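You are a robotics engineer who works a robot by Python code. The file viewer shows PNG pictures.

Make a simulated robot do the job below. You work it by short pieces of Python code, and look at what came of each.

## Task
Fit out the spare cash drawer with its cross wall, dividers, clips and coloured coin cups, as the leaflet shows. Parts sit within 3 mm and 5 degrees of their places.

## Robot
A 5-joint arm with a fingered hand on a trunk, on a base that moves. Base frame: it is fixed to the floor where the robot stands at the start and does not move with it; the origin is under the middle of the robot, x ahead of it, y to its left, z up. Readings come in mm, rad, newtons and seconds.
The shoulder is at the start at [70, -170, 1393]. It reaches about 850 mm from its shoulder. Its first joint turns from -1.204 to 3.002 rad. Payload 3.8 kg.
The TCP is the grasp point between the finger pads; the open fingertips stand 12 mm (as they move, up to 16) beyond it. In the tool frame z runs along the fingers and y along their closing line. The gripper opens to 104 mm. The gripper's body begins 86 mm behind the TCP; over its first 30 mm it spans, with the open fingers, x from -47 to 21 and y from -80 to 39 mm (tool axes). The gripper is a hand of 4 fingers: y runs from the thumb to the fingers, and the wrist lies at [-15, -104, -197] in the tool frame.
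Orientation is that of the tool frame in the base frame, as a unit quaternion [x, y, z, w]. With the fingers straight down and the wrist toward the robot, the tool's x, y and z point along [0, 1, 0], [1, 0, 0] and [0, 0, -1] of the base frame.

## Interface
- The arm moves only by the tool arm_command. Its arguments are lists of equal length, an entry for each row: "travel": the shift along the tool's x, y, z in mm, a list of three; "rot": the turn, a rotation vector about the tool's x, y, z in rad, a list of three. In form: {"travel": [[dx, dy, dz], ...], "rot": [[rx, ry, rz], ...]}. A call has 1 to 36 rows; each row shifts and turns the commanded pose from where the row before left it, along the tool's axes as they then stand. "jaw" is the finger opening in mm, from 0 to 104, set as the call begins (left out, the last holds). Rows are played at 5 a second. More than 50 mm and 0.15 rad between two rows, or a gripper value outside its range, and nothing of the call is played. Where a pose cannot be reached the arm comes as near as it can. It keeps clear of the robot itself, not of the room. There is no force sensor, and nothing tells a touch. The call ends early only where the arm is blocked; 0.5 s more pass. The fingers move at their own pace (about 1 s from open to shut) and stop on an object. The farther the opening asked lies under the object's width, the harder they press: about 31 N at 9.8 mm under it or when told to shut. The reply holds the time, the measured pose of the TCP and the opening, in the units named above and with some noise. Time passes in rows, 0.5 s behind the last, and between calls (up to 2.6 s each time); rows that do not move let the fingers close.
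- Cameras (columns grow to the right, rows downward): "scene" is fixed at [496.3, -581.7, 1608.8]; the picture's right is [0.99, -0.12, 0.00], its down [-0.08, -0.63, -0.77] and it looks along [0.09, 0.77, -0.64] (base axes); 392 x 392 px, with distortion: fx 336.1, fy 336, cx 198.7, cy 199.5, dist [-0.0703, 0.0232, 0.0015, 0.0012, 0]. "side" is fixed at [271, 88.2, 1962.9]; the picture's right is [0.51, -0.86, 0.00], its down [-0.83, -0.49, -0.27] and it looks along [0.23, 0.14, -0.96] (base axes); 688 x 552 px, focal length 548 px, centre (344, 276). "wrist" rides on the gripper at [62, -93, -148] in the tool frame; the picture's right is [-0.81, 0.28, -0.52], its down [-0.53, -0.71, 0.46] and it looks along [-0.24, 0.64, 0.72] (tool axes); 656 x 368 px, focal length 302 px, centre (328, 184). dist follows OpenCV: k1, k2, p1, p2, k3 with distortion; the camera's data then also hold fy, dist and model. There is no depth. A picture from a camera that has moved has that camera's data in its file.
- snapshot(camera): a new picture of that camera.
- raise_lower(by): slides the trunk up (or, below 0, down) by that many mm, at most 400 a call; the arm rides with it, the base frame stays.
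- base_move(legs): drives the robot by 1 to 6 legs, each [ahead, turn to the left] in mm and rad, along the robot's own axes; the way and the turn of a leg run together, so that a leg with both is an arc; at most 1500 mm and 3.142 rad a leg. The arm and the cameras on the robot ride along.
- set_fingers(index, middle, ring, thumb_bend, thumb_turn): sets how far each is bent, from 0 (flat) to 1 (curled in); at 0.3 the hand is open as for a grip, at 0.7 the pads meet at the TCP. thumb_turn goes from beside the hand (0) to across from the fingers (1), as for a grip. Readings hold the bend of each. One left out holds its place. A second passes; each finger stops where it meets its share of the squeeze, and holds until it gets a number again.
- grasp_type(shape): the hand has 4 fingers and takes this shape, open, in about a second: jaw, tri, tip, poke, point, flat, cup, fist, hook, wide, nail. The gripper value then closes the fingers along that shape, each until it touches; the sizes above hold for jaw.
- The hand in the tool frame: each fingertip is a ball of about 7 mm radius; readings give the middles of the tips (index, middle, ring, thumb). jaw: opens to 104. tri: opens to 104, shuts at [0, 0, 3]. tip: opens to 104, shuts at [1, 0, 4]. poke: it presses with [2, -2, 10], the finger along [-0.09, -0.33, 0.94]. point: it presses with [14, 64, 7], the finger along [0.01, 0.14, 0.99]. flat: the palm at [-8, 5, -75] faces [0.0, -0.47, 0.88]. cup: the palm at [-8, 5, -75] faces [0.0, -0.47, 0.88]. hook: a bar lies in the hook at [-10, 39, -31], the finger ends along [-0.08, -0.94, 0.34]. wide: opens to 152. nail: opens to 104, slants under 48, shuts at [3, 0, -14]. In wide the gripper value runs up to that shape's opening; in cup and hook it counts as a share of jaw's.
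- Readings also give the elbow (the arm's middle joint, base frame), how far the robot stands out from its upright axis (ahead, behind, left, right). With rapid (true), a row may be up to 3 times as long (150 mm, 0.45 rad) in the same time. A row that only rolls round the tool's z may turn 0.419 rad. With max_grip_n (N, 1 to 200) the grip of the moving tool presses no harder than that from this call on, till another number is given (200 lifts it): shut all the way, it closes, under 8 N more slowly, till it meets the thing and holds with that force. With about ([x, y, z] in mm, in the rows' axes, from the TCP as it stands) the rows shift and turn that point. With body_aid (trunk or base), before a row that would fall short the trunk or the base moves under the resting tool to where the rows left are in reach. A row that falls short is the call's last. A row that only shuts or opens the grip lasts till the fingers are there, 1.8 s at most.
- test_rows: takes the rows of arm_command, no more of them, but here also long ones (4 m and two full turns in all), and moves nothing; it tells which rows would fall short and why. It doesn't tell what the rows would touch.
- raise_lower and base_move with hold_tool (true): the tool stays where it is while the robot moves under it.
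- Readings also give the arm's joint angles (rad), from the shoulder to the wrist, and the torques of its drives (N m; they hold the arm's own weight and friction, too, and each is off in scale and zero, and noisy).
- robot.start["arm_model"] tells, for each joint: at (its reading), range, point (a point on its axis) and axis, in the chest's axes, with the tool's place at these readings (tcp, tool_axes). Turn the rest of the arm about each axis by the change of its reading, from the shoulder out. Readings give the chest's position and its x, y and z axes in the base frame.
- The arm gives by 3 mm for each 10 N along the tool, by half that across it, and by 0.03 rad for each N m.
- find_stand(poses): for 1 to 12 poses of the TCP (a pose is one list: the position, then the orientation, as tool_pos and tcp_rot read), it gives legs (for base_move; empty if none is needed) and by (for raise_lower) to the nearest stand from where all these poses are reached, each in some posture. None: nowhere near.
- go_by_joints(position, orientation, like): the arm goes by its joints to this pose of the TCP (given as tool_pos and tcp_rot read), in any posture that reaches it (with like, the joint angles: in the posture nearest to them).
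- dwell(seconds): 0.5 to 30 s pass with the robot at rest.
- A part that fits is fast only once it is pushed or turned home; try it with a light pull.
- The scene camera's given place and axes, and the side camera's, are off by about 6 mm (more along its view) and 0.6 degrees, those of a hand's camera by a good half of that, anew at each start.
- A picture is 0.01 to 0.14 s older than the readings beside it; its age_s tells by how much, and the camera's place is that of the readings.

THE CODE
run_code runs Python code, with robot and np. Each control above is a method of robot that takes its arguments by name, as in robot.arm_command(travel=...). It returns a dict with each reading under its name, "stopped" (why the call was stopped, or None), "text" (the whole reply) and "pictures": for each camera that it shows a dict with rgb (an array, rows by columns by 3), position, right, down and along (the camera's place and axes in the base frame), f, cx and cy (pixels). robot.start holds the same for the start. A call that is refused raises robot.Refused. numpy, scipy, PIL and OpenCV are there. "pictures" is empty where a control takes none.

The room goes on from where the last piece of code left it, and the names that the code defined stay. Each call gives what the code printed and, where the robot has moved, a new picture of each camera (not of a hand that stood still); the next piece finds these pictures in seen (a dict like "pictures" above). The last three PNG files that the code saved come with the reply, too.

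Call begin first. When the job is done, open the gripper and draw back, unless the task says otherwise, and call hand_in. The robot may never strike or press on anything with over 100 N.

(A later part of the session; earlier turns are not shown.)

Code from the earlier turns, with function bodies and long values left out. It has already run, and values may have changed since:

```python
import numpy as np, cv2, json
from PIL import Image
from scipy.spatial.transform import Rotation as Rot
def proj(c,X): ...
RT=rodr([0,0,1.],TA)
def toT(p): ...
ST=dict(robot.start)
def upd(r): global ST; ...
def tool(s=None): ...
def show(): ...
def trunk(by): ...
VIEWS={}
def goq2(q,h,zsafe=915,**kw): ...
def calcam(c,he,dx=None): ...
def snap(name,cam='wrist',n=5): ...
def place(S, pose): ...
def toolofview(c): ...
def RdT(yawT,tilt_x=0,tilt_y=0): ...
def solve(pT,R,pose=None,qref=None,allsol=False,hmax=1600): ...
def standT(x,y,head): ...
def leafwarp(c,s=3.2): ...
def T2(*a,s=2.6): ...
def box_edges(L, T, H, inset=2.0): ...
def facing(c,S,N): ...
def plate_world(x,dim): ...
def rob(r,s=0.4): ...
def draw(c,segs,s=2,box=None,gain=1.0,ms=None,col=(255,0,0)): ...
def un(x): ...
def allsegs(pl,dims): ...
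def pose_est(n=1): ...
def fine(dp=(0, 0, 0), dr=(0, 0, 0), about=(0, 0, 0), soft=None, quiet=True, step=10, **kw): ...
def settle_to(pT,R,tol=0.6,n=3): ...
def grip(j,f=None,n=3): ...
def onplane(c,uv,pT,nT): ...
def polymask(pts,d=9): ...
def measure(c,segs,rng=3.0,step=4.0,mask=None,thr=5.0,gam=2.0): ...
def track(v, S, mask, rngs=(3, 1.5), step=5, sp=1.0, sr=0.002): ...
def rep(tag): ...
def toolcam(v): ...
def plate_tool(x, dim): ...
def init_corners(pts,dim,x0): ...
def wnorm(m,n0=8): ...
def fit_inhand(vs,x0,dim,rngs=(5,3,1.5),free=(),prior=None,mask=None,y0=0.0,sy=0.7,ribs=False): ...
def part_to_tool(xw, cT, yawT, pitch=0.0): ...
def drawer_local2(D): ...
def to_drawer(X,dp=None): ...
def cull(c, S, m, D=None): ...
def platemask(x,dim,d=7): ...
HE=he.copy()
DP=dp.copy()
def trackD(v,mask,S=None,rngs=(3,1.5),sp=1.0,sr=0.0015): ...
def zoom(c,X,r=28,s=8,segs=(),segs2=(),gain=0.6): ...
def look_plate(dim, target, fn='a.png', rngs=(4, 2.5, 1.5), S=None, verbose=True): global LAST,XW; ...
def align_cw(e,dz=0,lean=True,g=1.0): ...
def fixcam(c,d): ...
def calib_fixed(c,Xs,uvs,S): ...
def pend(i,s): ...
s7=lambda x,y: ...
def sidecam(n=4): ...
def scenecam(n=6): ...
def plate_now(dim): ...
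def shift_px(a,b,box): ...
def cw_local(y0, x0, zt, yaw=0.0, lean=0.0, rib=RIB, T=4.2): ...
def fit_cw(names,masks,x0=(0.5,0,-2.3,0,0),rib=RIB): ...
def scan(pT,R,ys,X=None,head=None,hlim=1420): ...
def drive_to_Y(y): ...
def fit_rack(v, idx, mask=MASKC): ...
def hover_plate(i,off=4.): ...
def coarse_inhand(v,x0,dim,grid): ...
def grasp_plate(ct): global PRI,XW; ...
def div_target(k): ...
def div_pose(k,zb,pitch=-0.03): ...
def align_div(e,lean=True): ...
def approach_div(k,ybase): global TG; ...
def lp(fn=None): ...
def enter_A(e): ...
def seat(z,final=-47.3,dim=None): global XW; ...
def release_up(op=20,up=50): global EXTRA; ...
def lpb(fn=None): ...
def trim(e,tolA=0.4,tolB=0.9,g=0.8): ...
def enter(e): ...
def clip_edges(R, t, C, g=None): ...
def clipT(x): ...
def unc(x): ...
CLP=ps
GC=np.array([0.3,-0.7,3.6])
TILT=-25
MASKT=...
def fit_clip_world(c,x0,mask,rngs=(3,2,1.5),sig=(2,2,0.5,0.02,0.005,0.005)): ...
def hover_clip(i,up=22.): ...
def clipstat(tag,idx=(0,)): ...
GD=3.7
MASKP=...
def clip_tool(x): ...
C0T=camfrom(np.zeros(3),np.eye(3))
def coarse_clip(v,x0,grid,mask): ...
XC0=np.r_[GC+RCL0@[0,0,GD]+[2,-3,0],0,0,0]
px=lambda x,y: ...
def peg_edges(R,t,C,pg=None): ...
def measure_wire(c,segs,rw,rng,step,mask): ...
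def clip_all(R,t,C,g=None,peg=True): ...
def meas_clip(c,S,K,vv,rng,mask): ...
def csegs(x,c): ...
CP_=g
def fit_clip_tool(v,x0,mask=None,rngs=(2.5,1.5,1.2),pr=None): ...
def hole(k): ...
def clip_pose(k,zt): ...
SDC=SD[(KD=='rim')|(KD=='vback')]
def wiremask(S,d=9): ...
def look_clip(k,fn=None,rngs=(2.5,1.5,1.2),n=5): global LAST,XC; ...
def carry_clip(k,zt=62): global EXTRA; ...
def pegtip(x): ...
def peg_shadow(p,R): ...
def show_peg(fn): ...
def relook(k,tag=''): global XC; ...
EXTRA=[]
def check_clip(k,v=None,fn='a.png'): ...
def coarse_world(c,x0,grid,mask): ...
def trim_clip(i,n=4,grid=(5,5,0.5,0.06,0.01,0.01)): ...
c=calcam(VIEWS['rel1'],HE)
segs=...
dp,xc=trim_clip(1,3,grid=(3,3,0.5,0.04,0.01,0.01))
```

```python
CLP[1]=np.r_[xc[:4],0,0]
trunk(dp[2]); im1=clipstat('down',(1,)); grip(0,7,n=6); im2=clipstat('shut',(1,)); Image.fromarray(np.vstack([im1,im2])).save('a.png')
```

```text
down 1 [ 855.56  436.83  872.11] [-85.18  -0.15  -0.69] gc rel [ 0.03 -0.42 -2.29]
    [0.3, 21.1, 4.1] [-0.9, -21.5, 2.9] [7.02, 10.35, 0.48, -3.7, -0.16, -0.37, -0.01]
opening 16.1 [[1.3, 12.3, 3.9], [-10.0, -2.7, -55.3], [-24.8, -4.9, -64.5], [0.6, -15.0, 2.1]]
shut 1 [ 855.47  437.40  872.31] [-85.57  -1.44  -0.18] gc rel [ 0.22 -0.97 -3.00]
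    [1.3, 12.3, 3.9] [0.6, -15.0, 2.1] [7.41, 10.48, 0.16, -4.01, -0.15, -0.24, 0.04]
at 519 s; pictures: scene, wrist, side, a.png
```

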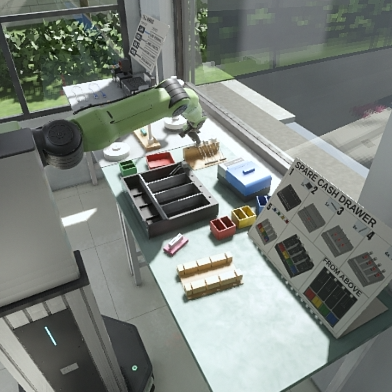

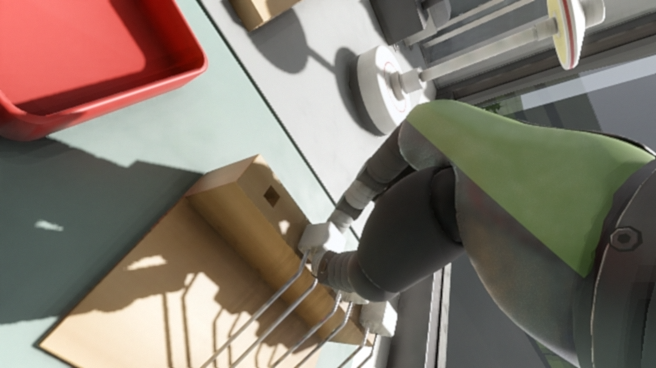

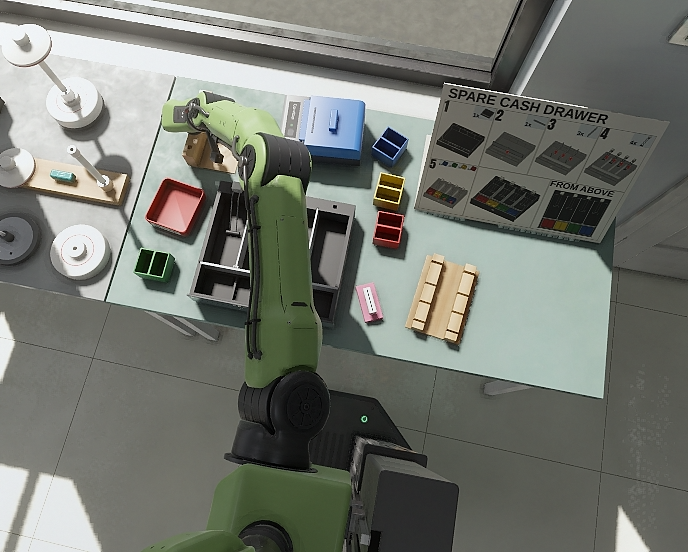

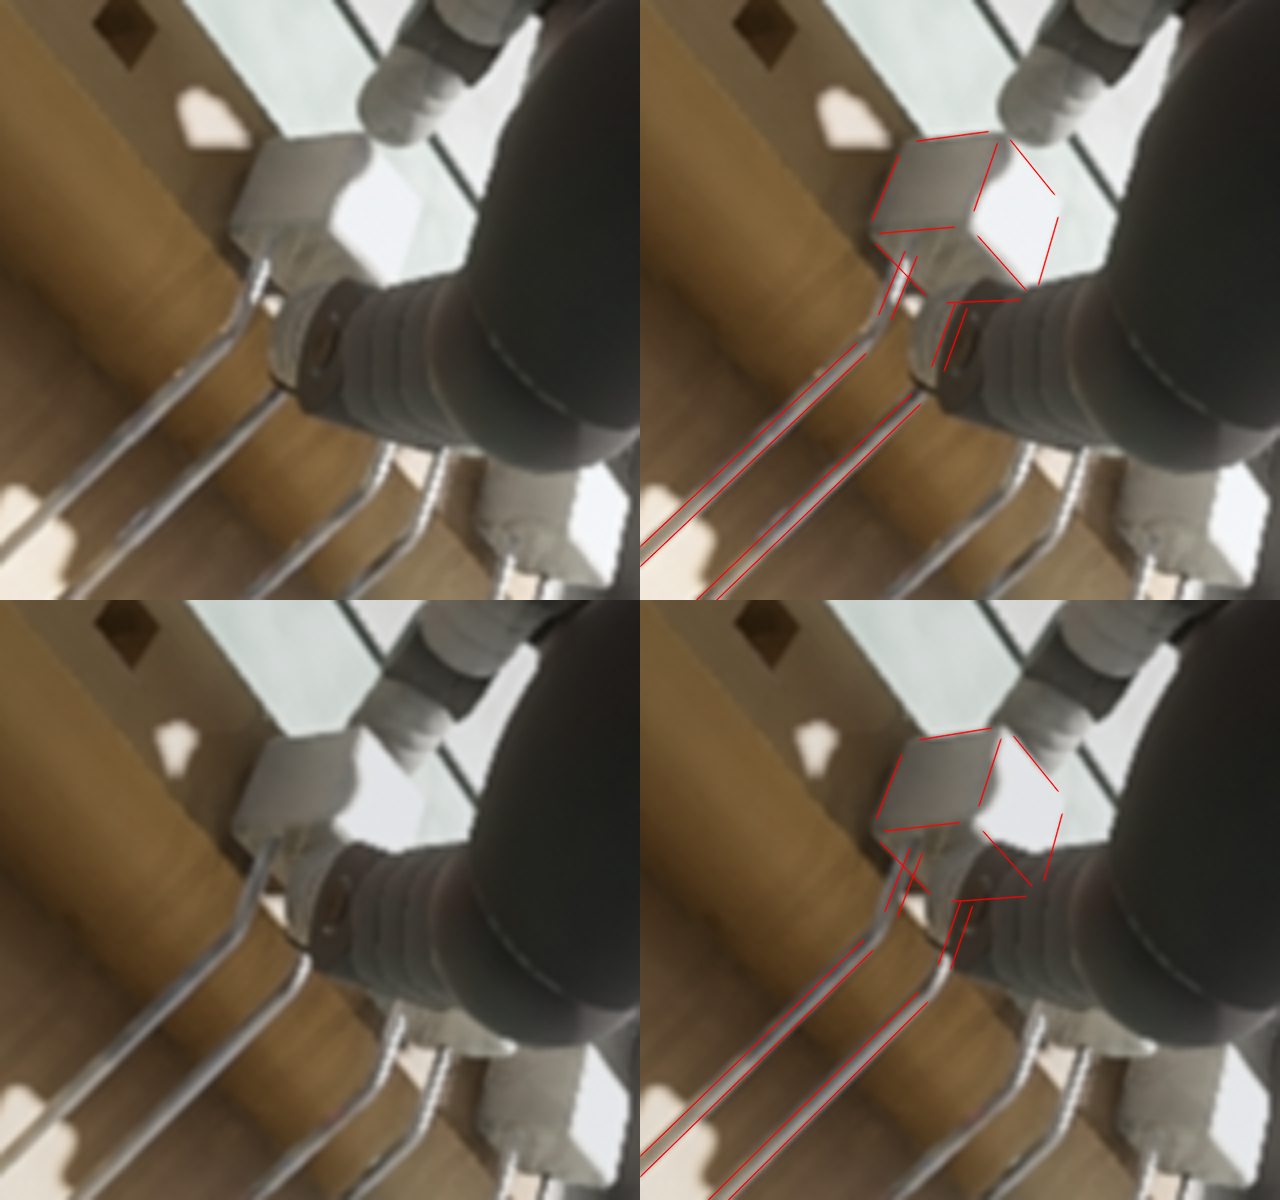

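```python
ims=[]
for d in (4,4,5,6,10):
    trunk(d); v=snap('l',n=1); ims.append(draw(v,[],3,(230,170,400,340))); print(ST['opening'],ST['fingertips'][0],ST['fingertips'][3])
v=snap('l',n=4)
XC,s_=coarse_clip(v,XC0,np.array([4,3,3,.15,.12,.25]),MASKP); XC,S,m,sd=fit_clip_tool(v,XC); print(XC[:3],np.degrees(XC[3:]),s_,sd)
ims.append(draw(toolcam(v),S,3,(230,170,400,340)))
Image.fromarray(np.vstack([np.hstack(ims[:3]),np.hstack(ims[3:])])).save('a.png')
```

```text
16.0 [1.3, 12.3, 3.9] [0.6, -15.0, 2.1]
16.0 [1.3, 12.3, 3.9] [0.6, -15.0, 2.1]
16.0 [1.3, 12.3, 3.9] [0.6, -15.0, 2.1]
16.0 [1.3, 12.3, 3.9] [0.6, -15.0, 2.1]
16.0 [1.3, 12.3, 3.9] [0.6, -15.0, 2.1]
[-0.01 -0.89 -1.61] [ 0.12 -1.17 -0.18] 3.7192574074340103 [ 0.33  0.49  0.78  0.01  0.01  0.01]
at 523 s; pictures: scene, wrist, side, a.png
```

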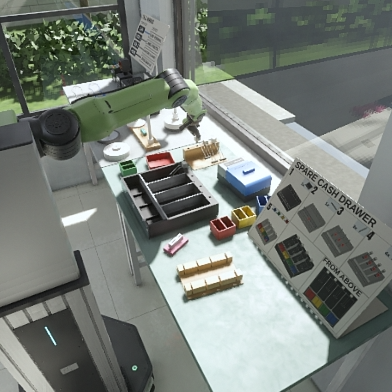

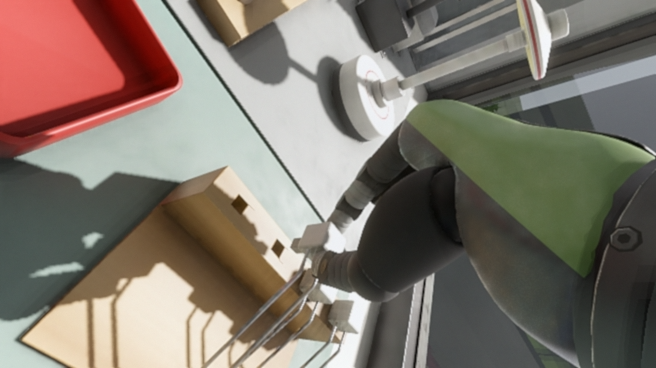

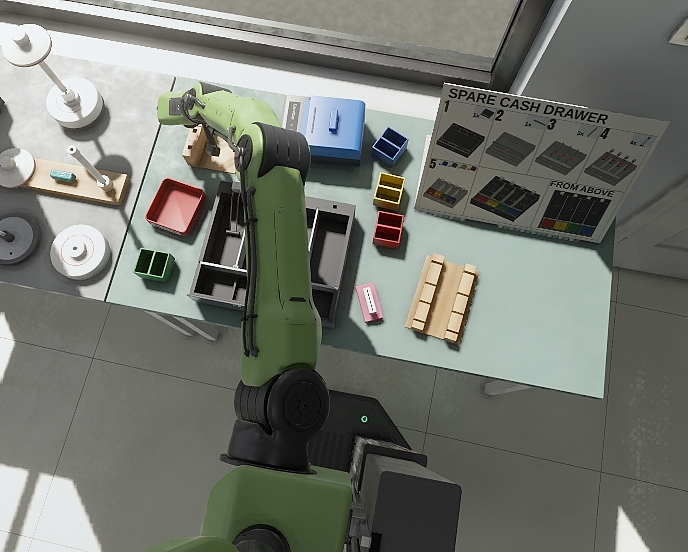

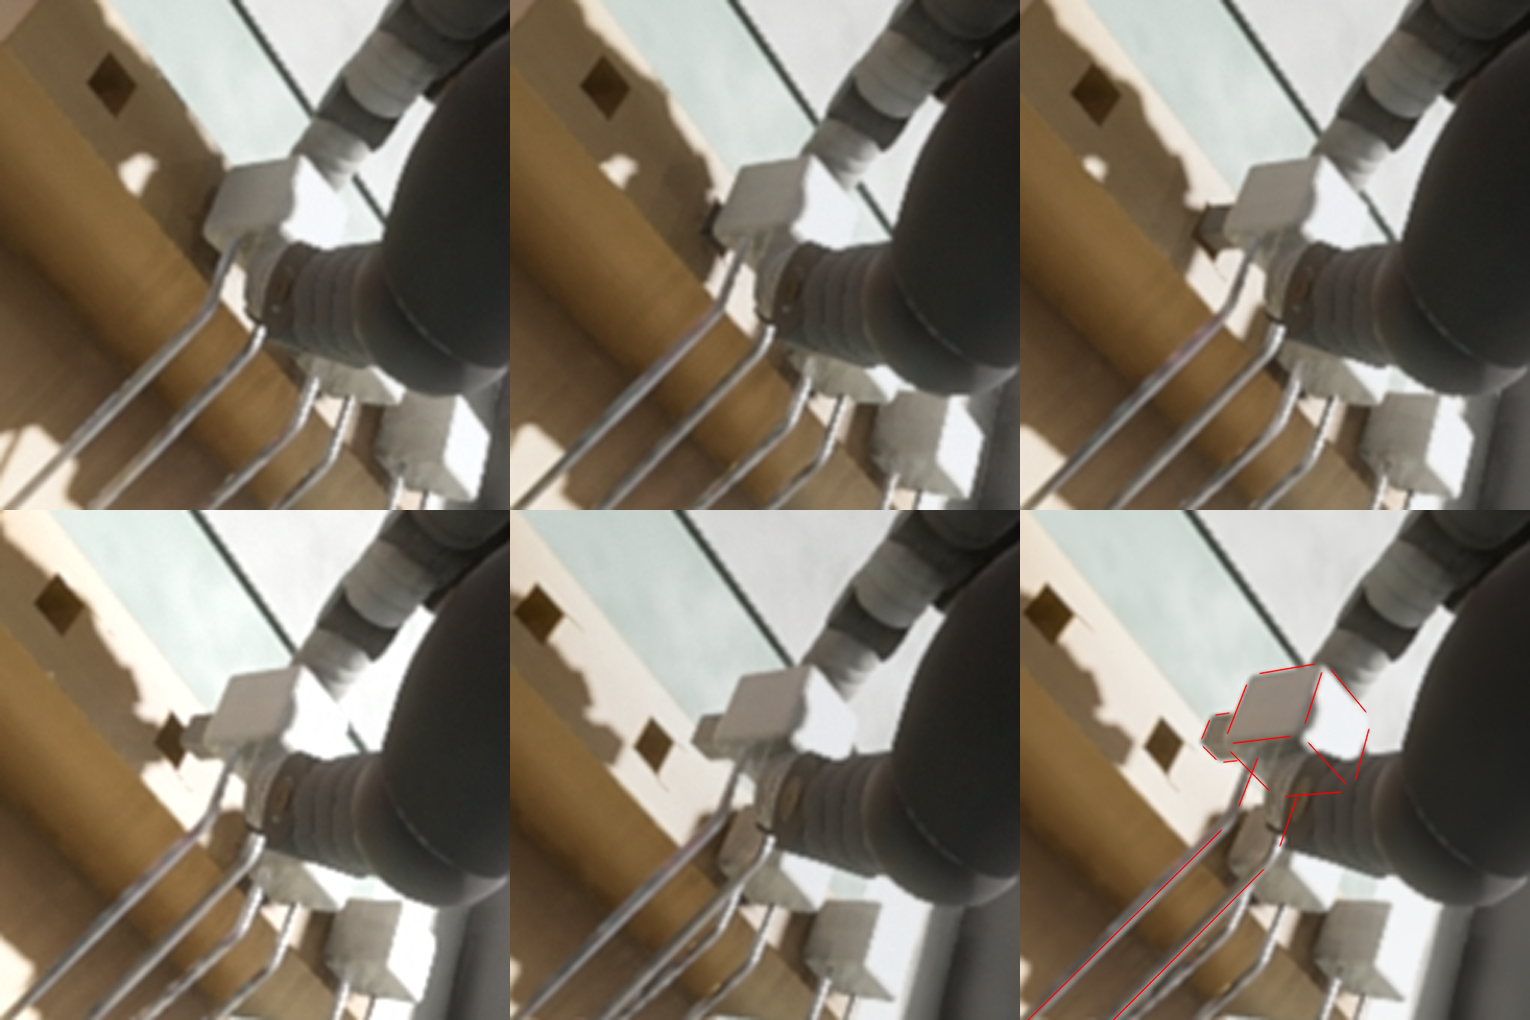

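```python
def carry_clip(k,zt=62,zs=886):
    global EXTRA
    EXTRA=[(clip_tool(XC)[0]@[CP_['u2'],0,CP_['z2']],18),(pegtip(XC),6)]
    trunk(975-tool()[0][2]); drive_to_Y(toT(place(hole(k),DP))[1]-335)
    pT,R=clip_pose(k,zt); q,h=solve(pT,R,qref=np.array([0.15,0.73,1.1,-1.6,1.2])); print(q,h); goq2(q,h,zsafe=zs,dp=25,dr=0.08); upd(robot.dwell(seconds=1))
    return look_clip(k,'a.png',rngs=(5,3,1.5,1.2))
tip=carry_clip(1)
```

```text
[ 0.16  0.76  1.20 -1.67  1.18] 1422.6708341502015
tcpT [ 729.26  235.90  948.40] yawT -0.09 zaxis [  18 -418 -908] open 15.7 chestT [ 130.41  -99.29 1424.40] headT 90.15 q [0.159, 0.757, 1.201, -1.663, 1.189]
inhand [ 0.44 -0.78 -1.72] [ 0.10 -1.18 -1.75] | tip [-1.51  3.37 60.24] need turn [-0.21  0.02  1.46] | d [ 0.06  0.40  0.80] 183
at 537 s; pictures: scene, wrist, side, a.png
```

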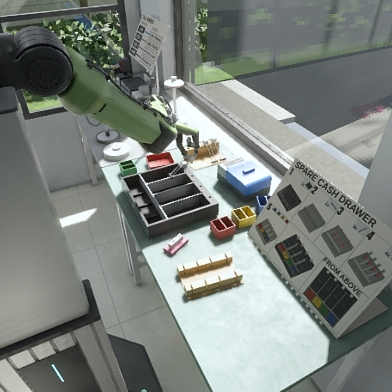

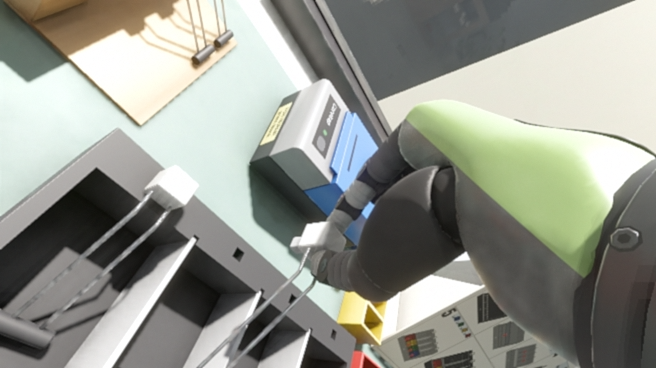

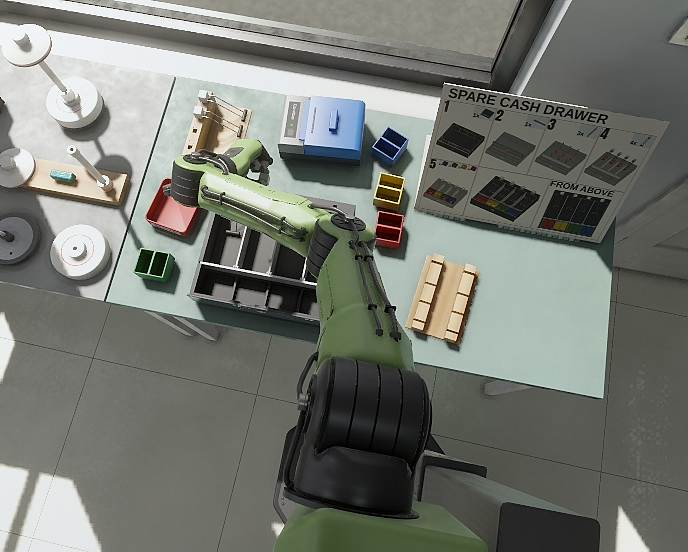

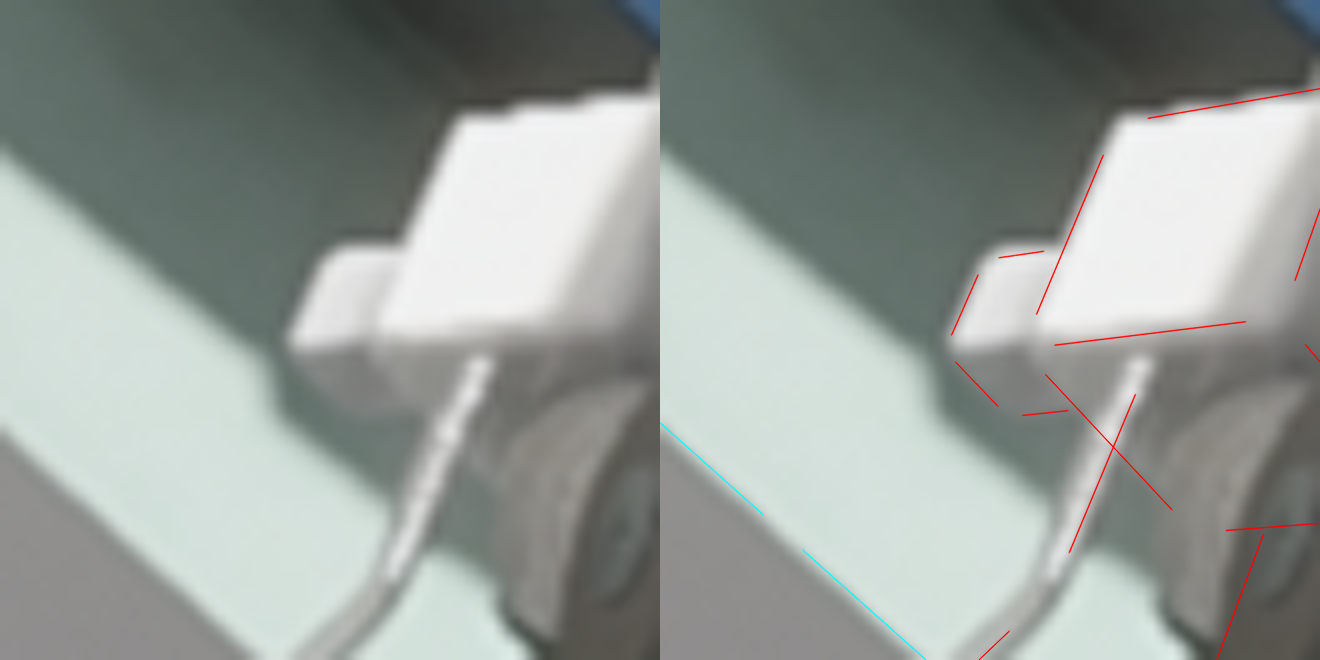

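```python
def trimclip(k,tip,tol=0.35,n=3):
    for it in range(n):
        dr=LAST['dr']; big=np.abs(dr).max()>np.radians(0.9)
        if np.abs(tip[:2]).max()<tol and not big: break
        fine((-tip[0],-tip[1],0),dr*big,about=pegtip(XC)); tip=look_clip(k)
    return tip
tip=trimclip(1,tip,0.8,2)
trunk(25-tip[2]); tip=look_clip(1); tip=trimclip(1,tip,0.8,2)
trunk(8-tip[2]); tip=look_clip(1); tip=trimclip(1,tip,0.5,2); im1=show_peg(None)
trunk(2.8-tip[2]); tip=look_clip(1); tip=trimclip(1,tip,0.35,3); im2=show_peg(None)
Image.fromarray(np.vstack([im1,im2])).save('a.png')
```

```text
inhand [ 0.38 -0.94 -1.68] [-0.06 -0.58 -1.13] | tip [-0.01 -0.09 59.94] need turn [ 0.32  0.49 -0.58] | d [ 0.10  0.25  0.48] 177
inhand [ 0.35 -0.99 -1.67] [-0.08 -0.24 -0.66] | tip [-0.12 -0.61 25.36] need turn [ 0.18  0.80 -1.07] | d [-0.17  0.51  0.24] 175
inhand [ 0.36 -0.80 -1.72] [-0.00 -0.73 -1.21] | tip [  0.46   0.64  25.23] need turn [ 0.05 -0.24  0.46] | d [-1.00 -0.07  1.09] 174
inhand [ 0.28 -0.73 -1.74] [-0.06 -1.44 -1.93] | tip [-0.87  0.53  8.41] need turn [-0.11 -1.03  1.17] | d [-0.48  0.73  0.55] 157
inhand [ 0.23 -0.73 -1.68] [-0.16 -1.44 -1.89] | tip [ 0.62  0.24  8.17] need turn [-0.18  0.08  0.17] | d [ 0.07 -0.34 -0.06] 160
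inhand [ 0.24 -0.59 -1.72] [-0.19 -1.94 -2.31] | tip [-0.07  0.40  7.43] need turn [-0.19 -0.53  0.59] | d [ 0.23 -0.07  0.33] 156
inhand [ 0.27 -0.80 -1.70] [-0.22 -1.16 -1.61] | tip [ 0.43  0.17  3.13] need turn [-0.22  0.24 -0.09] | d [-0.19  0.52  0.62] 155
inhand [ 0.29 -0.82 -1.69] [-0.14 -0.99 -1.47] | tip [-0.66 -0.10  3.12] need turn [-0.17  0.47 -0.28] | d [-0.68  0.06 -0.08] 158
inhand [ 0.27 -0.82 -1.70] [-0.21 -1.00 -1.45] | tip [-0.56 -0.25  2.90] need turn [-0.22  0.46 -0.27] | d [-0.71  0.04 -0.03] 156
inhand [ 0.28 -0.79 -1.69] [-0.19 -1.16 -1.60] | tip [ 0.65  0.36  3.10] need turn [-0.22  0.22 -0.10] | d [ 0.27 -0.14  0.70] 152
at 548 s; pictures: scene, wrist, side, a.png
```

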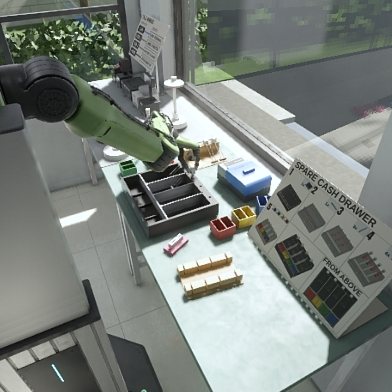

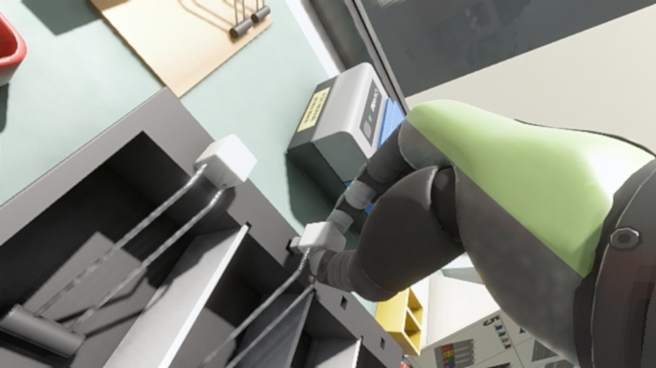

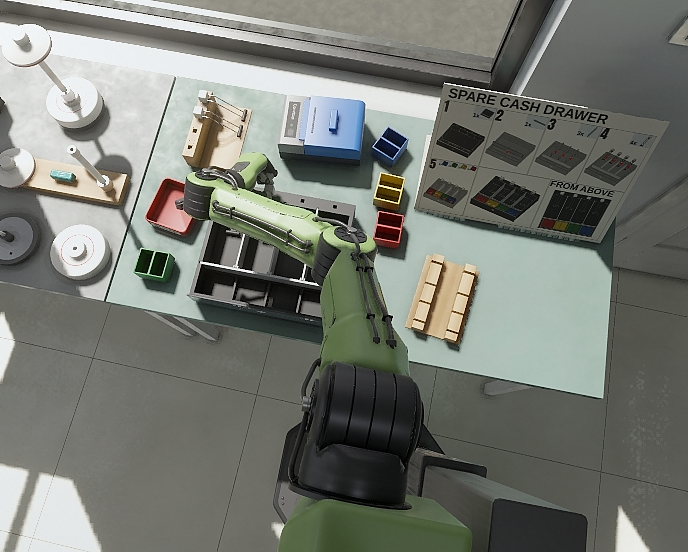

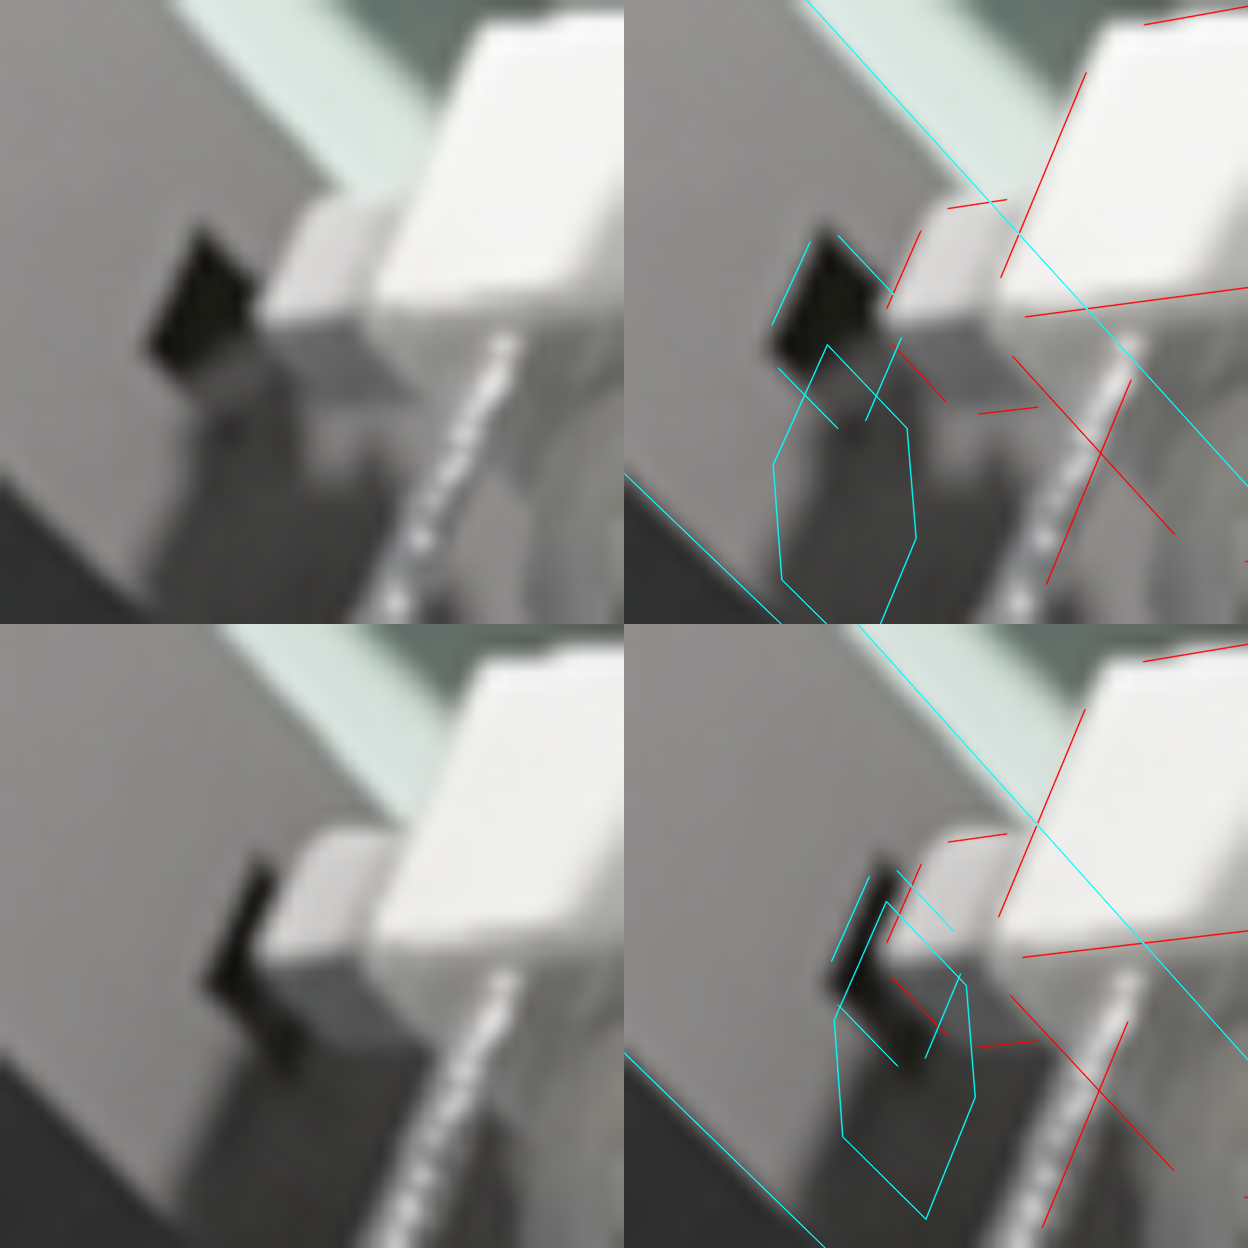

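```python
def nudge(k,tip,tol=0.35,n=5,g=0.6):
    for it in range(n):
        if np.abs(tip[:2]).max()<tol: break
        fine((-g*tip[0],-g*tip[1],0),(0,0,0),about=pegtip(XC)); tip=look_clip(k)
    return tip
tip=nudge(1,tip); show_peg('a.png');
```

```text
inhand [ 0.27 -0.78 -1.71] [-0.21 -1.24 -1.66] | tip [ 0.86  0.22  3.05] need turn [-0.24  0.16 -0.04] | d [ 0.33 -0.15  0.67] 152
inhand [ 0.29 -0.81 -1.69] [-0.18 -1.05 -1.50] | tip [-0.07 -0.17  3.03] need turn [-0.21  0.37 -0.24] | d [ 0.48 -0.57  0.42] 157
at 549 s; pictures: scene, wrist, side, a.png
```

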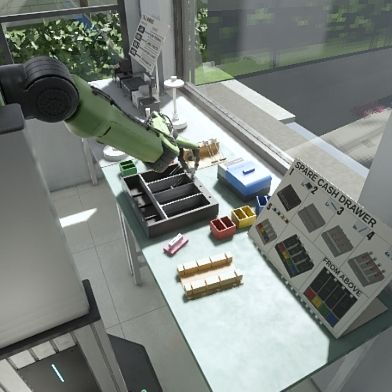

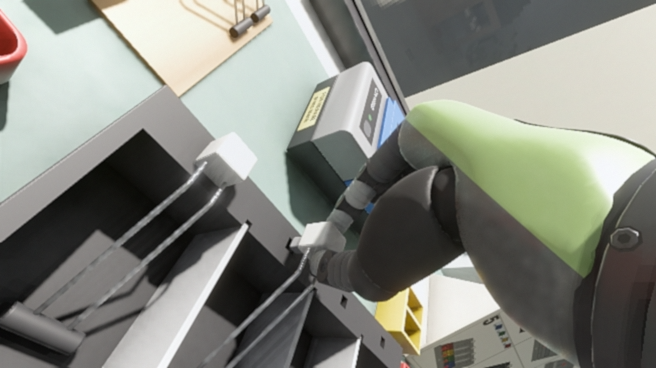

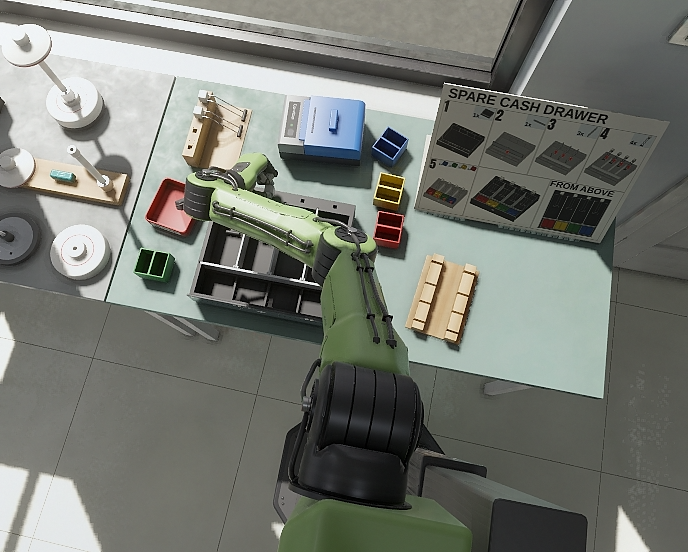

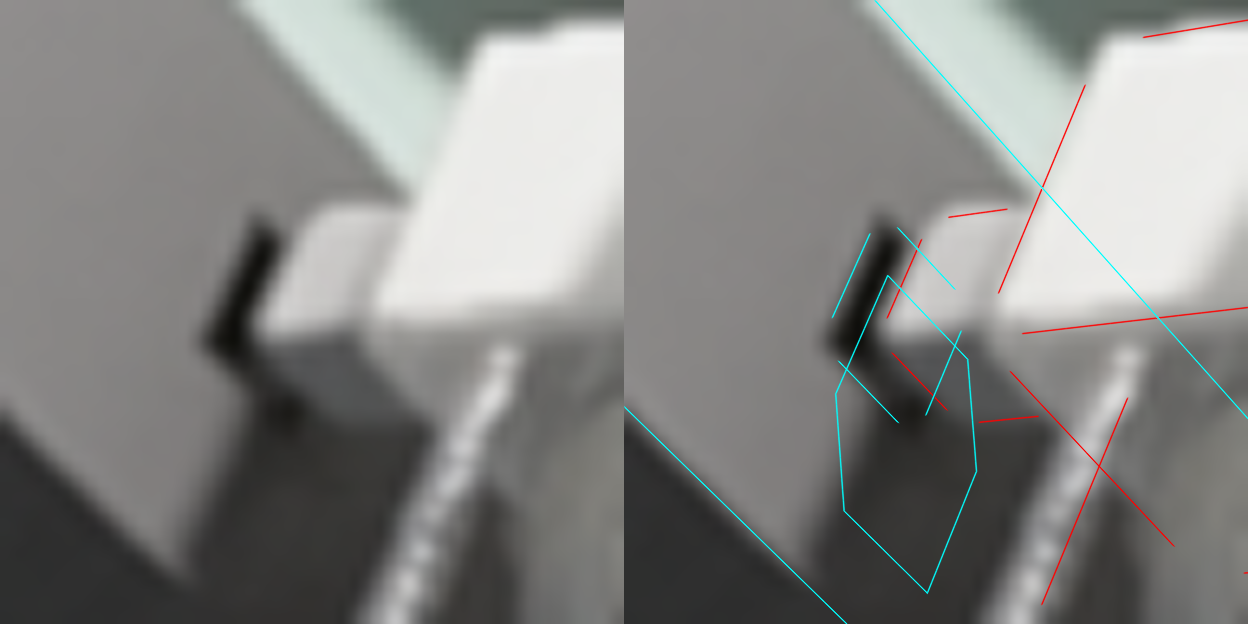

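```python
def lower_clip(k,steps):
    ims=[]
    for d in steps:
        trunk(-d); tip=look_clip(k,n=3); print('    ',ST['fingertips'][0],ST['fingertips'][3],ST['joint torques'][:5]); ims.append(show_peg(None)[::2,::2])
    while len(ims)%2: ims.append(ims[-1]*0)
    Image.fromarray(np.vstack([np.hstack(ims[i:i+2]) for i in range(0,len(ims),2)])).save('a.png'); return tip
tip=lower_clip(1,(2,1.5,1.5,1.5))
```

```text
inhand [ 0.26 -0.85 -1.92] [ 1.14 -0.78 -0.94] | tip [-0.20 -0.68  1.78] need turn [ 1.13  0.68 -0.75] | d [-0.11  0.28  0.21] 152
     [1.3, 12.3, 3.9] [0.5, -15.3, 2.1] [7.37, 11.91, 0.27, 3.11, -0.11]
inhand [ 0.11 -0.89 -2.13] [ 0.91 -1.25 -0.45] | tip [-0.20 -0.56  1.72] need turn [ 0.88  0.19 -1.25] | d [ 0.02  0.29  0.10] 154
     [1.3, 12.3, 3.9] [0.5, -15.3, 2.1] [7.4, 11.09, 0.0, 2.91, -0.14]
inhand [-0.38 -0.70 -2.49] [ 2.34 -0.78  1.55] | tip [-0.08 -0.82  1.50] need turn [ 2.30  0.88 -3.26] | d [ 0.30  1.12  0.24] 154
     [1.3, 12.3, 3.9] [-0.4, -15.2, 2.4] [6.08, 10.45, 0.48, 2.63, -0.08]
inhand [-0.64 -0.76 -2.63] [ 1.91 -1.20  2.29] | tip [-0.38 -0.63  1.72] need turn [ 1.82  0.40 -4.02] | d [ 0.26  1.18  0.40] 149
     [1.3, 12.3, 3.9] [-0.4, -15.2, 2.4] [6.19, 9.1, 0.42, 2.05, -0.09]
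at 552 s; pictures: scene, wrist, side, a.png
```

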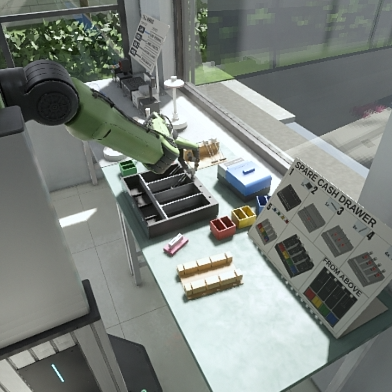

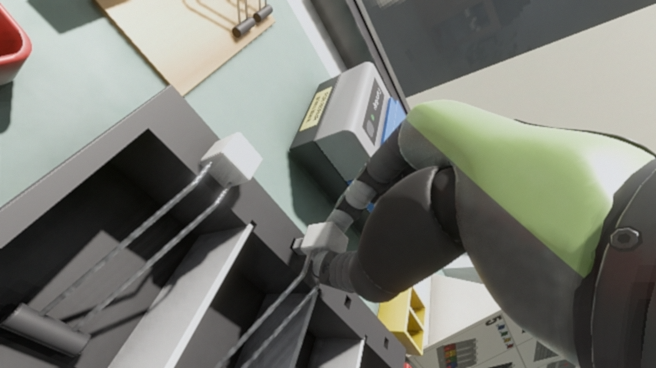

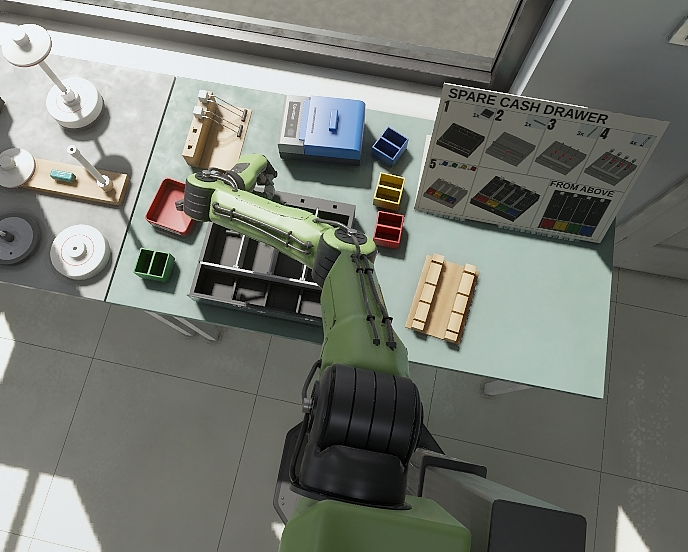

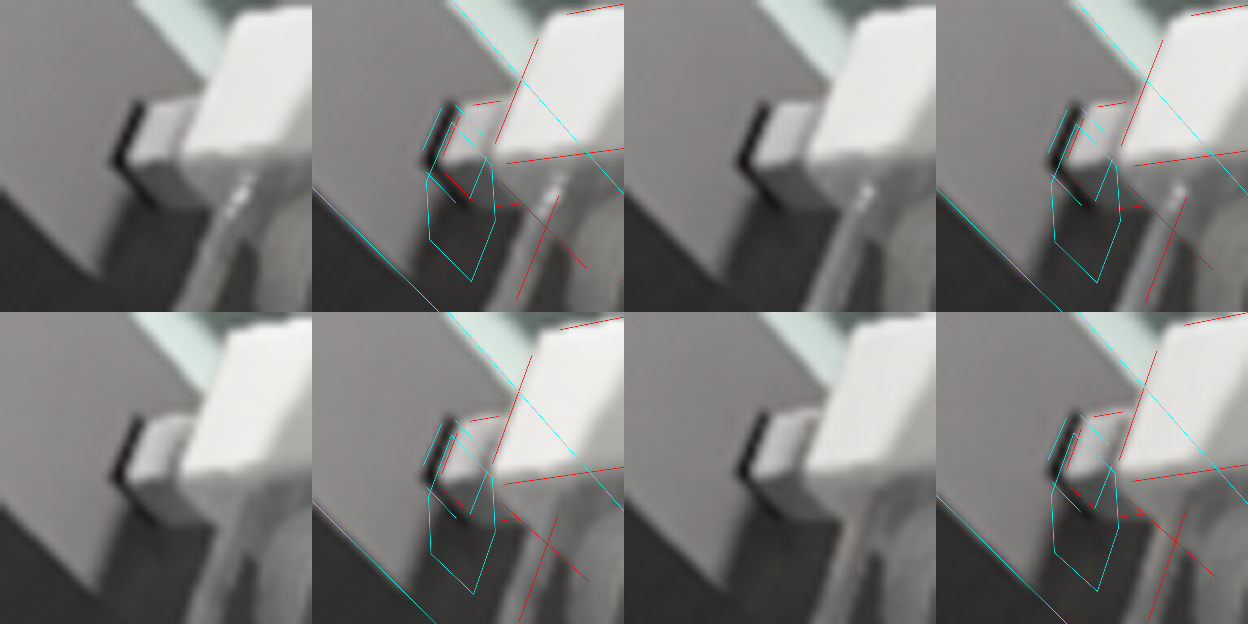

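```python
ZB=1.65
def look_clip(k,fn=None,rngs=(2.5,1.5,1.2),n=5):
    global XC,LAST
    v=snap('w',n=n); XC,S,m,sd=fit_clip_tool(v,XC,rngs=rngs); Rc_,t=clip_tool(XC)
    Sa,Ka,_=clip_all(Rc_,t,C0T['position']); body=Sa[np.isin(Ka,['cube','peg'])].reshape(-1,3)
    mask=MASKP|wiremask(Sa[np.isin(Ka,['w1','w2','roll'])])|polymask(cv2.convexHull(proj(C0T,body).astype(np.int32))[:,0],5)
    p,R,c,md,dd=trackD(v,mask,SDC)
    Xw=p+R@pegtip(XC); r_=Xw-c['position']; Xw=Xw+r_*(-ZB/r_[2])
    tip=to_drawer(Xw)-hole(k); Rw=RT@Rot.from_euler('Z',np.pi+DP[3]).as_matrix(); dr=toT(Rot.from_matrix(Rw@(R@Rc_).T).as_rotvec())
    print('inhand',XC[:3],np.degrees(XC[3:]),'| tip',tip,'need turn',np.degrees(dr),'| d',dd[:3],len(md))
    if fn:
        a,b=zoom(c,p+R@pegtip(XC),r=33,s=10,segs=p+S@R.T,segs2=SDC,gain=0.8); Image.fromarray(np.hstack([a,b])).save(fn)
    LAST=dict(p=p,R=R,c=c,v=v,dr=dr); return tip
tip=look_clip(1)
trunk(7); tip=look_clip(1); tip=trimclip(1,tip,0.6,2); tip=nudge(1,tip); show_peg('a.png'); print(ST['fingertips'])
```

```text
inhand [-0.63 -0.73 -2.60] [ 1.88 -1.42  2.12] | tip [ 0.81 -2.11  0.03] need turn [ 1.79  0.18 -3.84] | d [ 0.27  1.18  0.40] 150
inhand [ 0.46 -0.84 -1.75] [ 0.27 -0.35  5.21] | tip [ 1.32 -2.23  1.32] need turn [ 0.43  1.18 -6.87] | d [ 0.02  0.89  0.39] 161
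inhand [ 0.48 -0.69 -2.04] [ 1.46 -1.82  0.55] | tip [-1.39  0.32  2.50] need turn [ 0.98 -1.52  4.53] | d [-0.81  0.47  0.27] 152
inhand [-0.43 -1.07 -1.59] [ 0.82 -1.16  0.61] | tip [ 0.03 -0.73  2.42] need turn [-0.39  0.53 -0.07] | d [ 0.10  0.82  0.59] 151
inhand [ 0.45 -0.67 -2.24] [ 2.44 -2.13  0.82] | tip [ 0.49 -0.21  3.35] need turn [ 1.21 -0.43 -0.22] | d [-0.43 -0.10  0.86] 155
inhand [ 0.49 -0.72 -2.34] [ 2.35 -2.01  1.30] | tip [ 0.10  0.56  2.68] need turn [ 1.11 -0.36 -0.70] | d [ 0.05 -0.01  1.02] 156
inhand [ 0.54 -0.79 -2.30] [ 2.75 -2.14  1.00] | tip [-0.53 -0.58  2.63] need turn [ 1.49 -0.47 -0.41] | d [-0.34  0.40 -0.23] 155
inhand [ 0.50 -0.73 -2.38] [ 2.28 -2.16  1.25] | tip [ 0.45  0.72  3.24] need turn [ 1.02 -0.50 -0.67] | d [-0.13 -0.56  1.36] 157
inhand [ 0.50 -0.71 -2.36] [ 2.33 -2.26  1.21] | tip [-0.72  0.09  2.93] need turn [ 1.09 -0.62 -0.63] | d [-0.17 -0.13  0.73] 152
[[1.3, 12.3, 3.9], [-9.5, -1.3, -58.1], [-25.1, -3.3, -65.8], [1.3, -15.4, 2.3]]
at 560 s; pictures: scene, wrist, side, a.png
```

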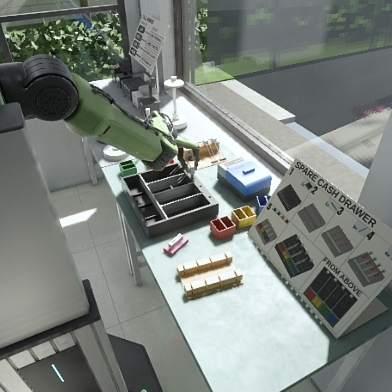

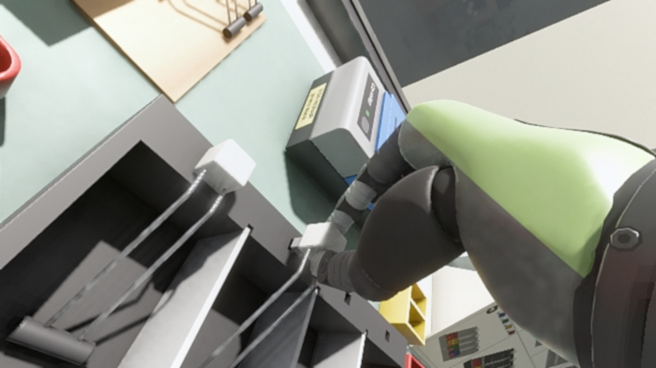

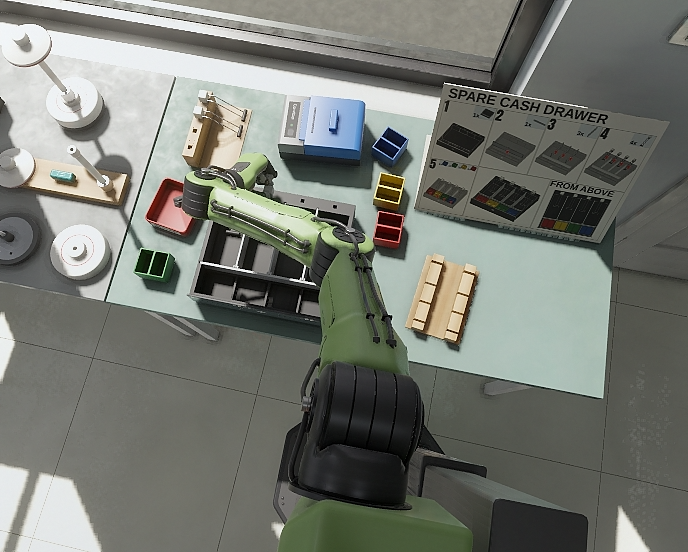

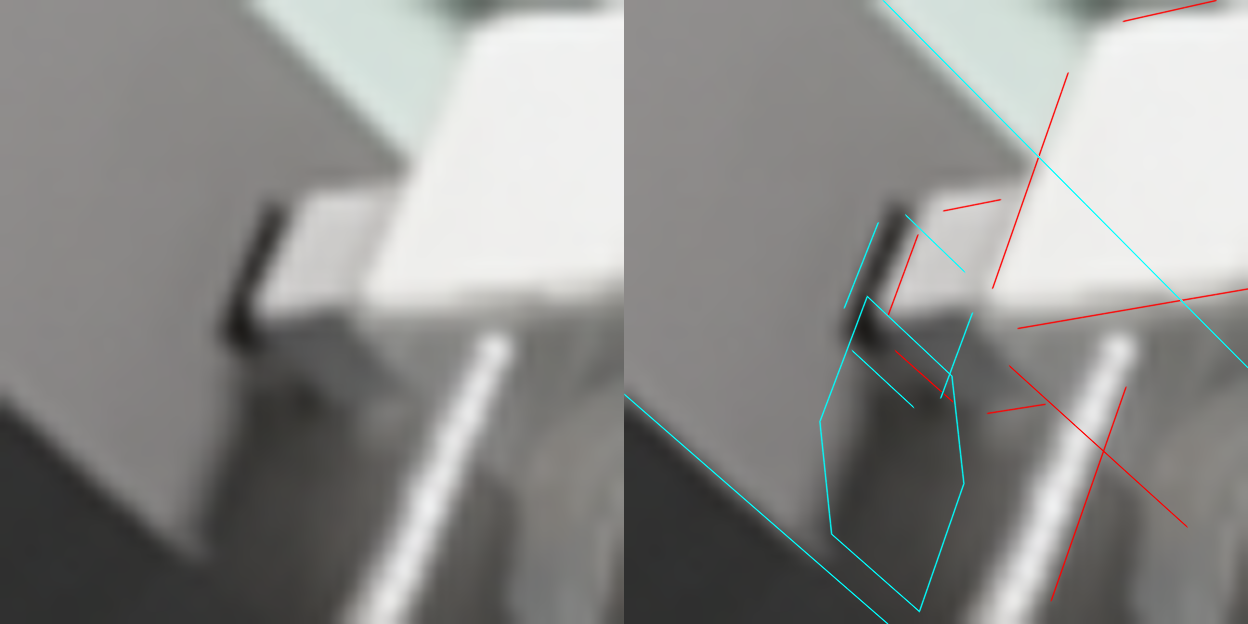

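```python
def show_clip(fn):
    p,R,c=LAST['p'],LAST['R'],LAST['c']; S,K,vv=clip_all(*clip_tool(XC),C0T['position']); box=(190,205,360,368)
    Image.fromarray(np.hstack([draw(c,[],5,box),draw(c,p+S[vv]@R.T,5,box)])).save(fn)
show_clip('b.png')
tip=relook(1); show_clip('c.png')
```

```text
coarse [-0.30 -0.66 -0.64] [ 2.92  1.81 -0.27] 4.29 [  1.30  12.30   3.90] [  1.30 -15.40   2.30]
inhand [ 0.25 -0.99 -1.46] [ 2.07  0.19 -1.01] | tip [ 0.35 -0.38  2.28] need turn [ 0.82  1.82  1.61] | d [-0.20 -0.14  0.77] 150
at 560 s; pictures: b.png, c.png
```

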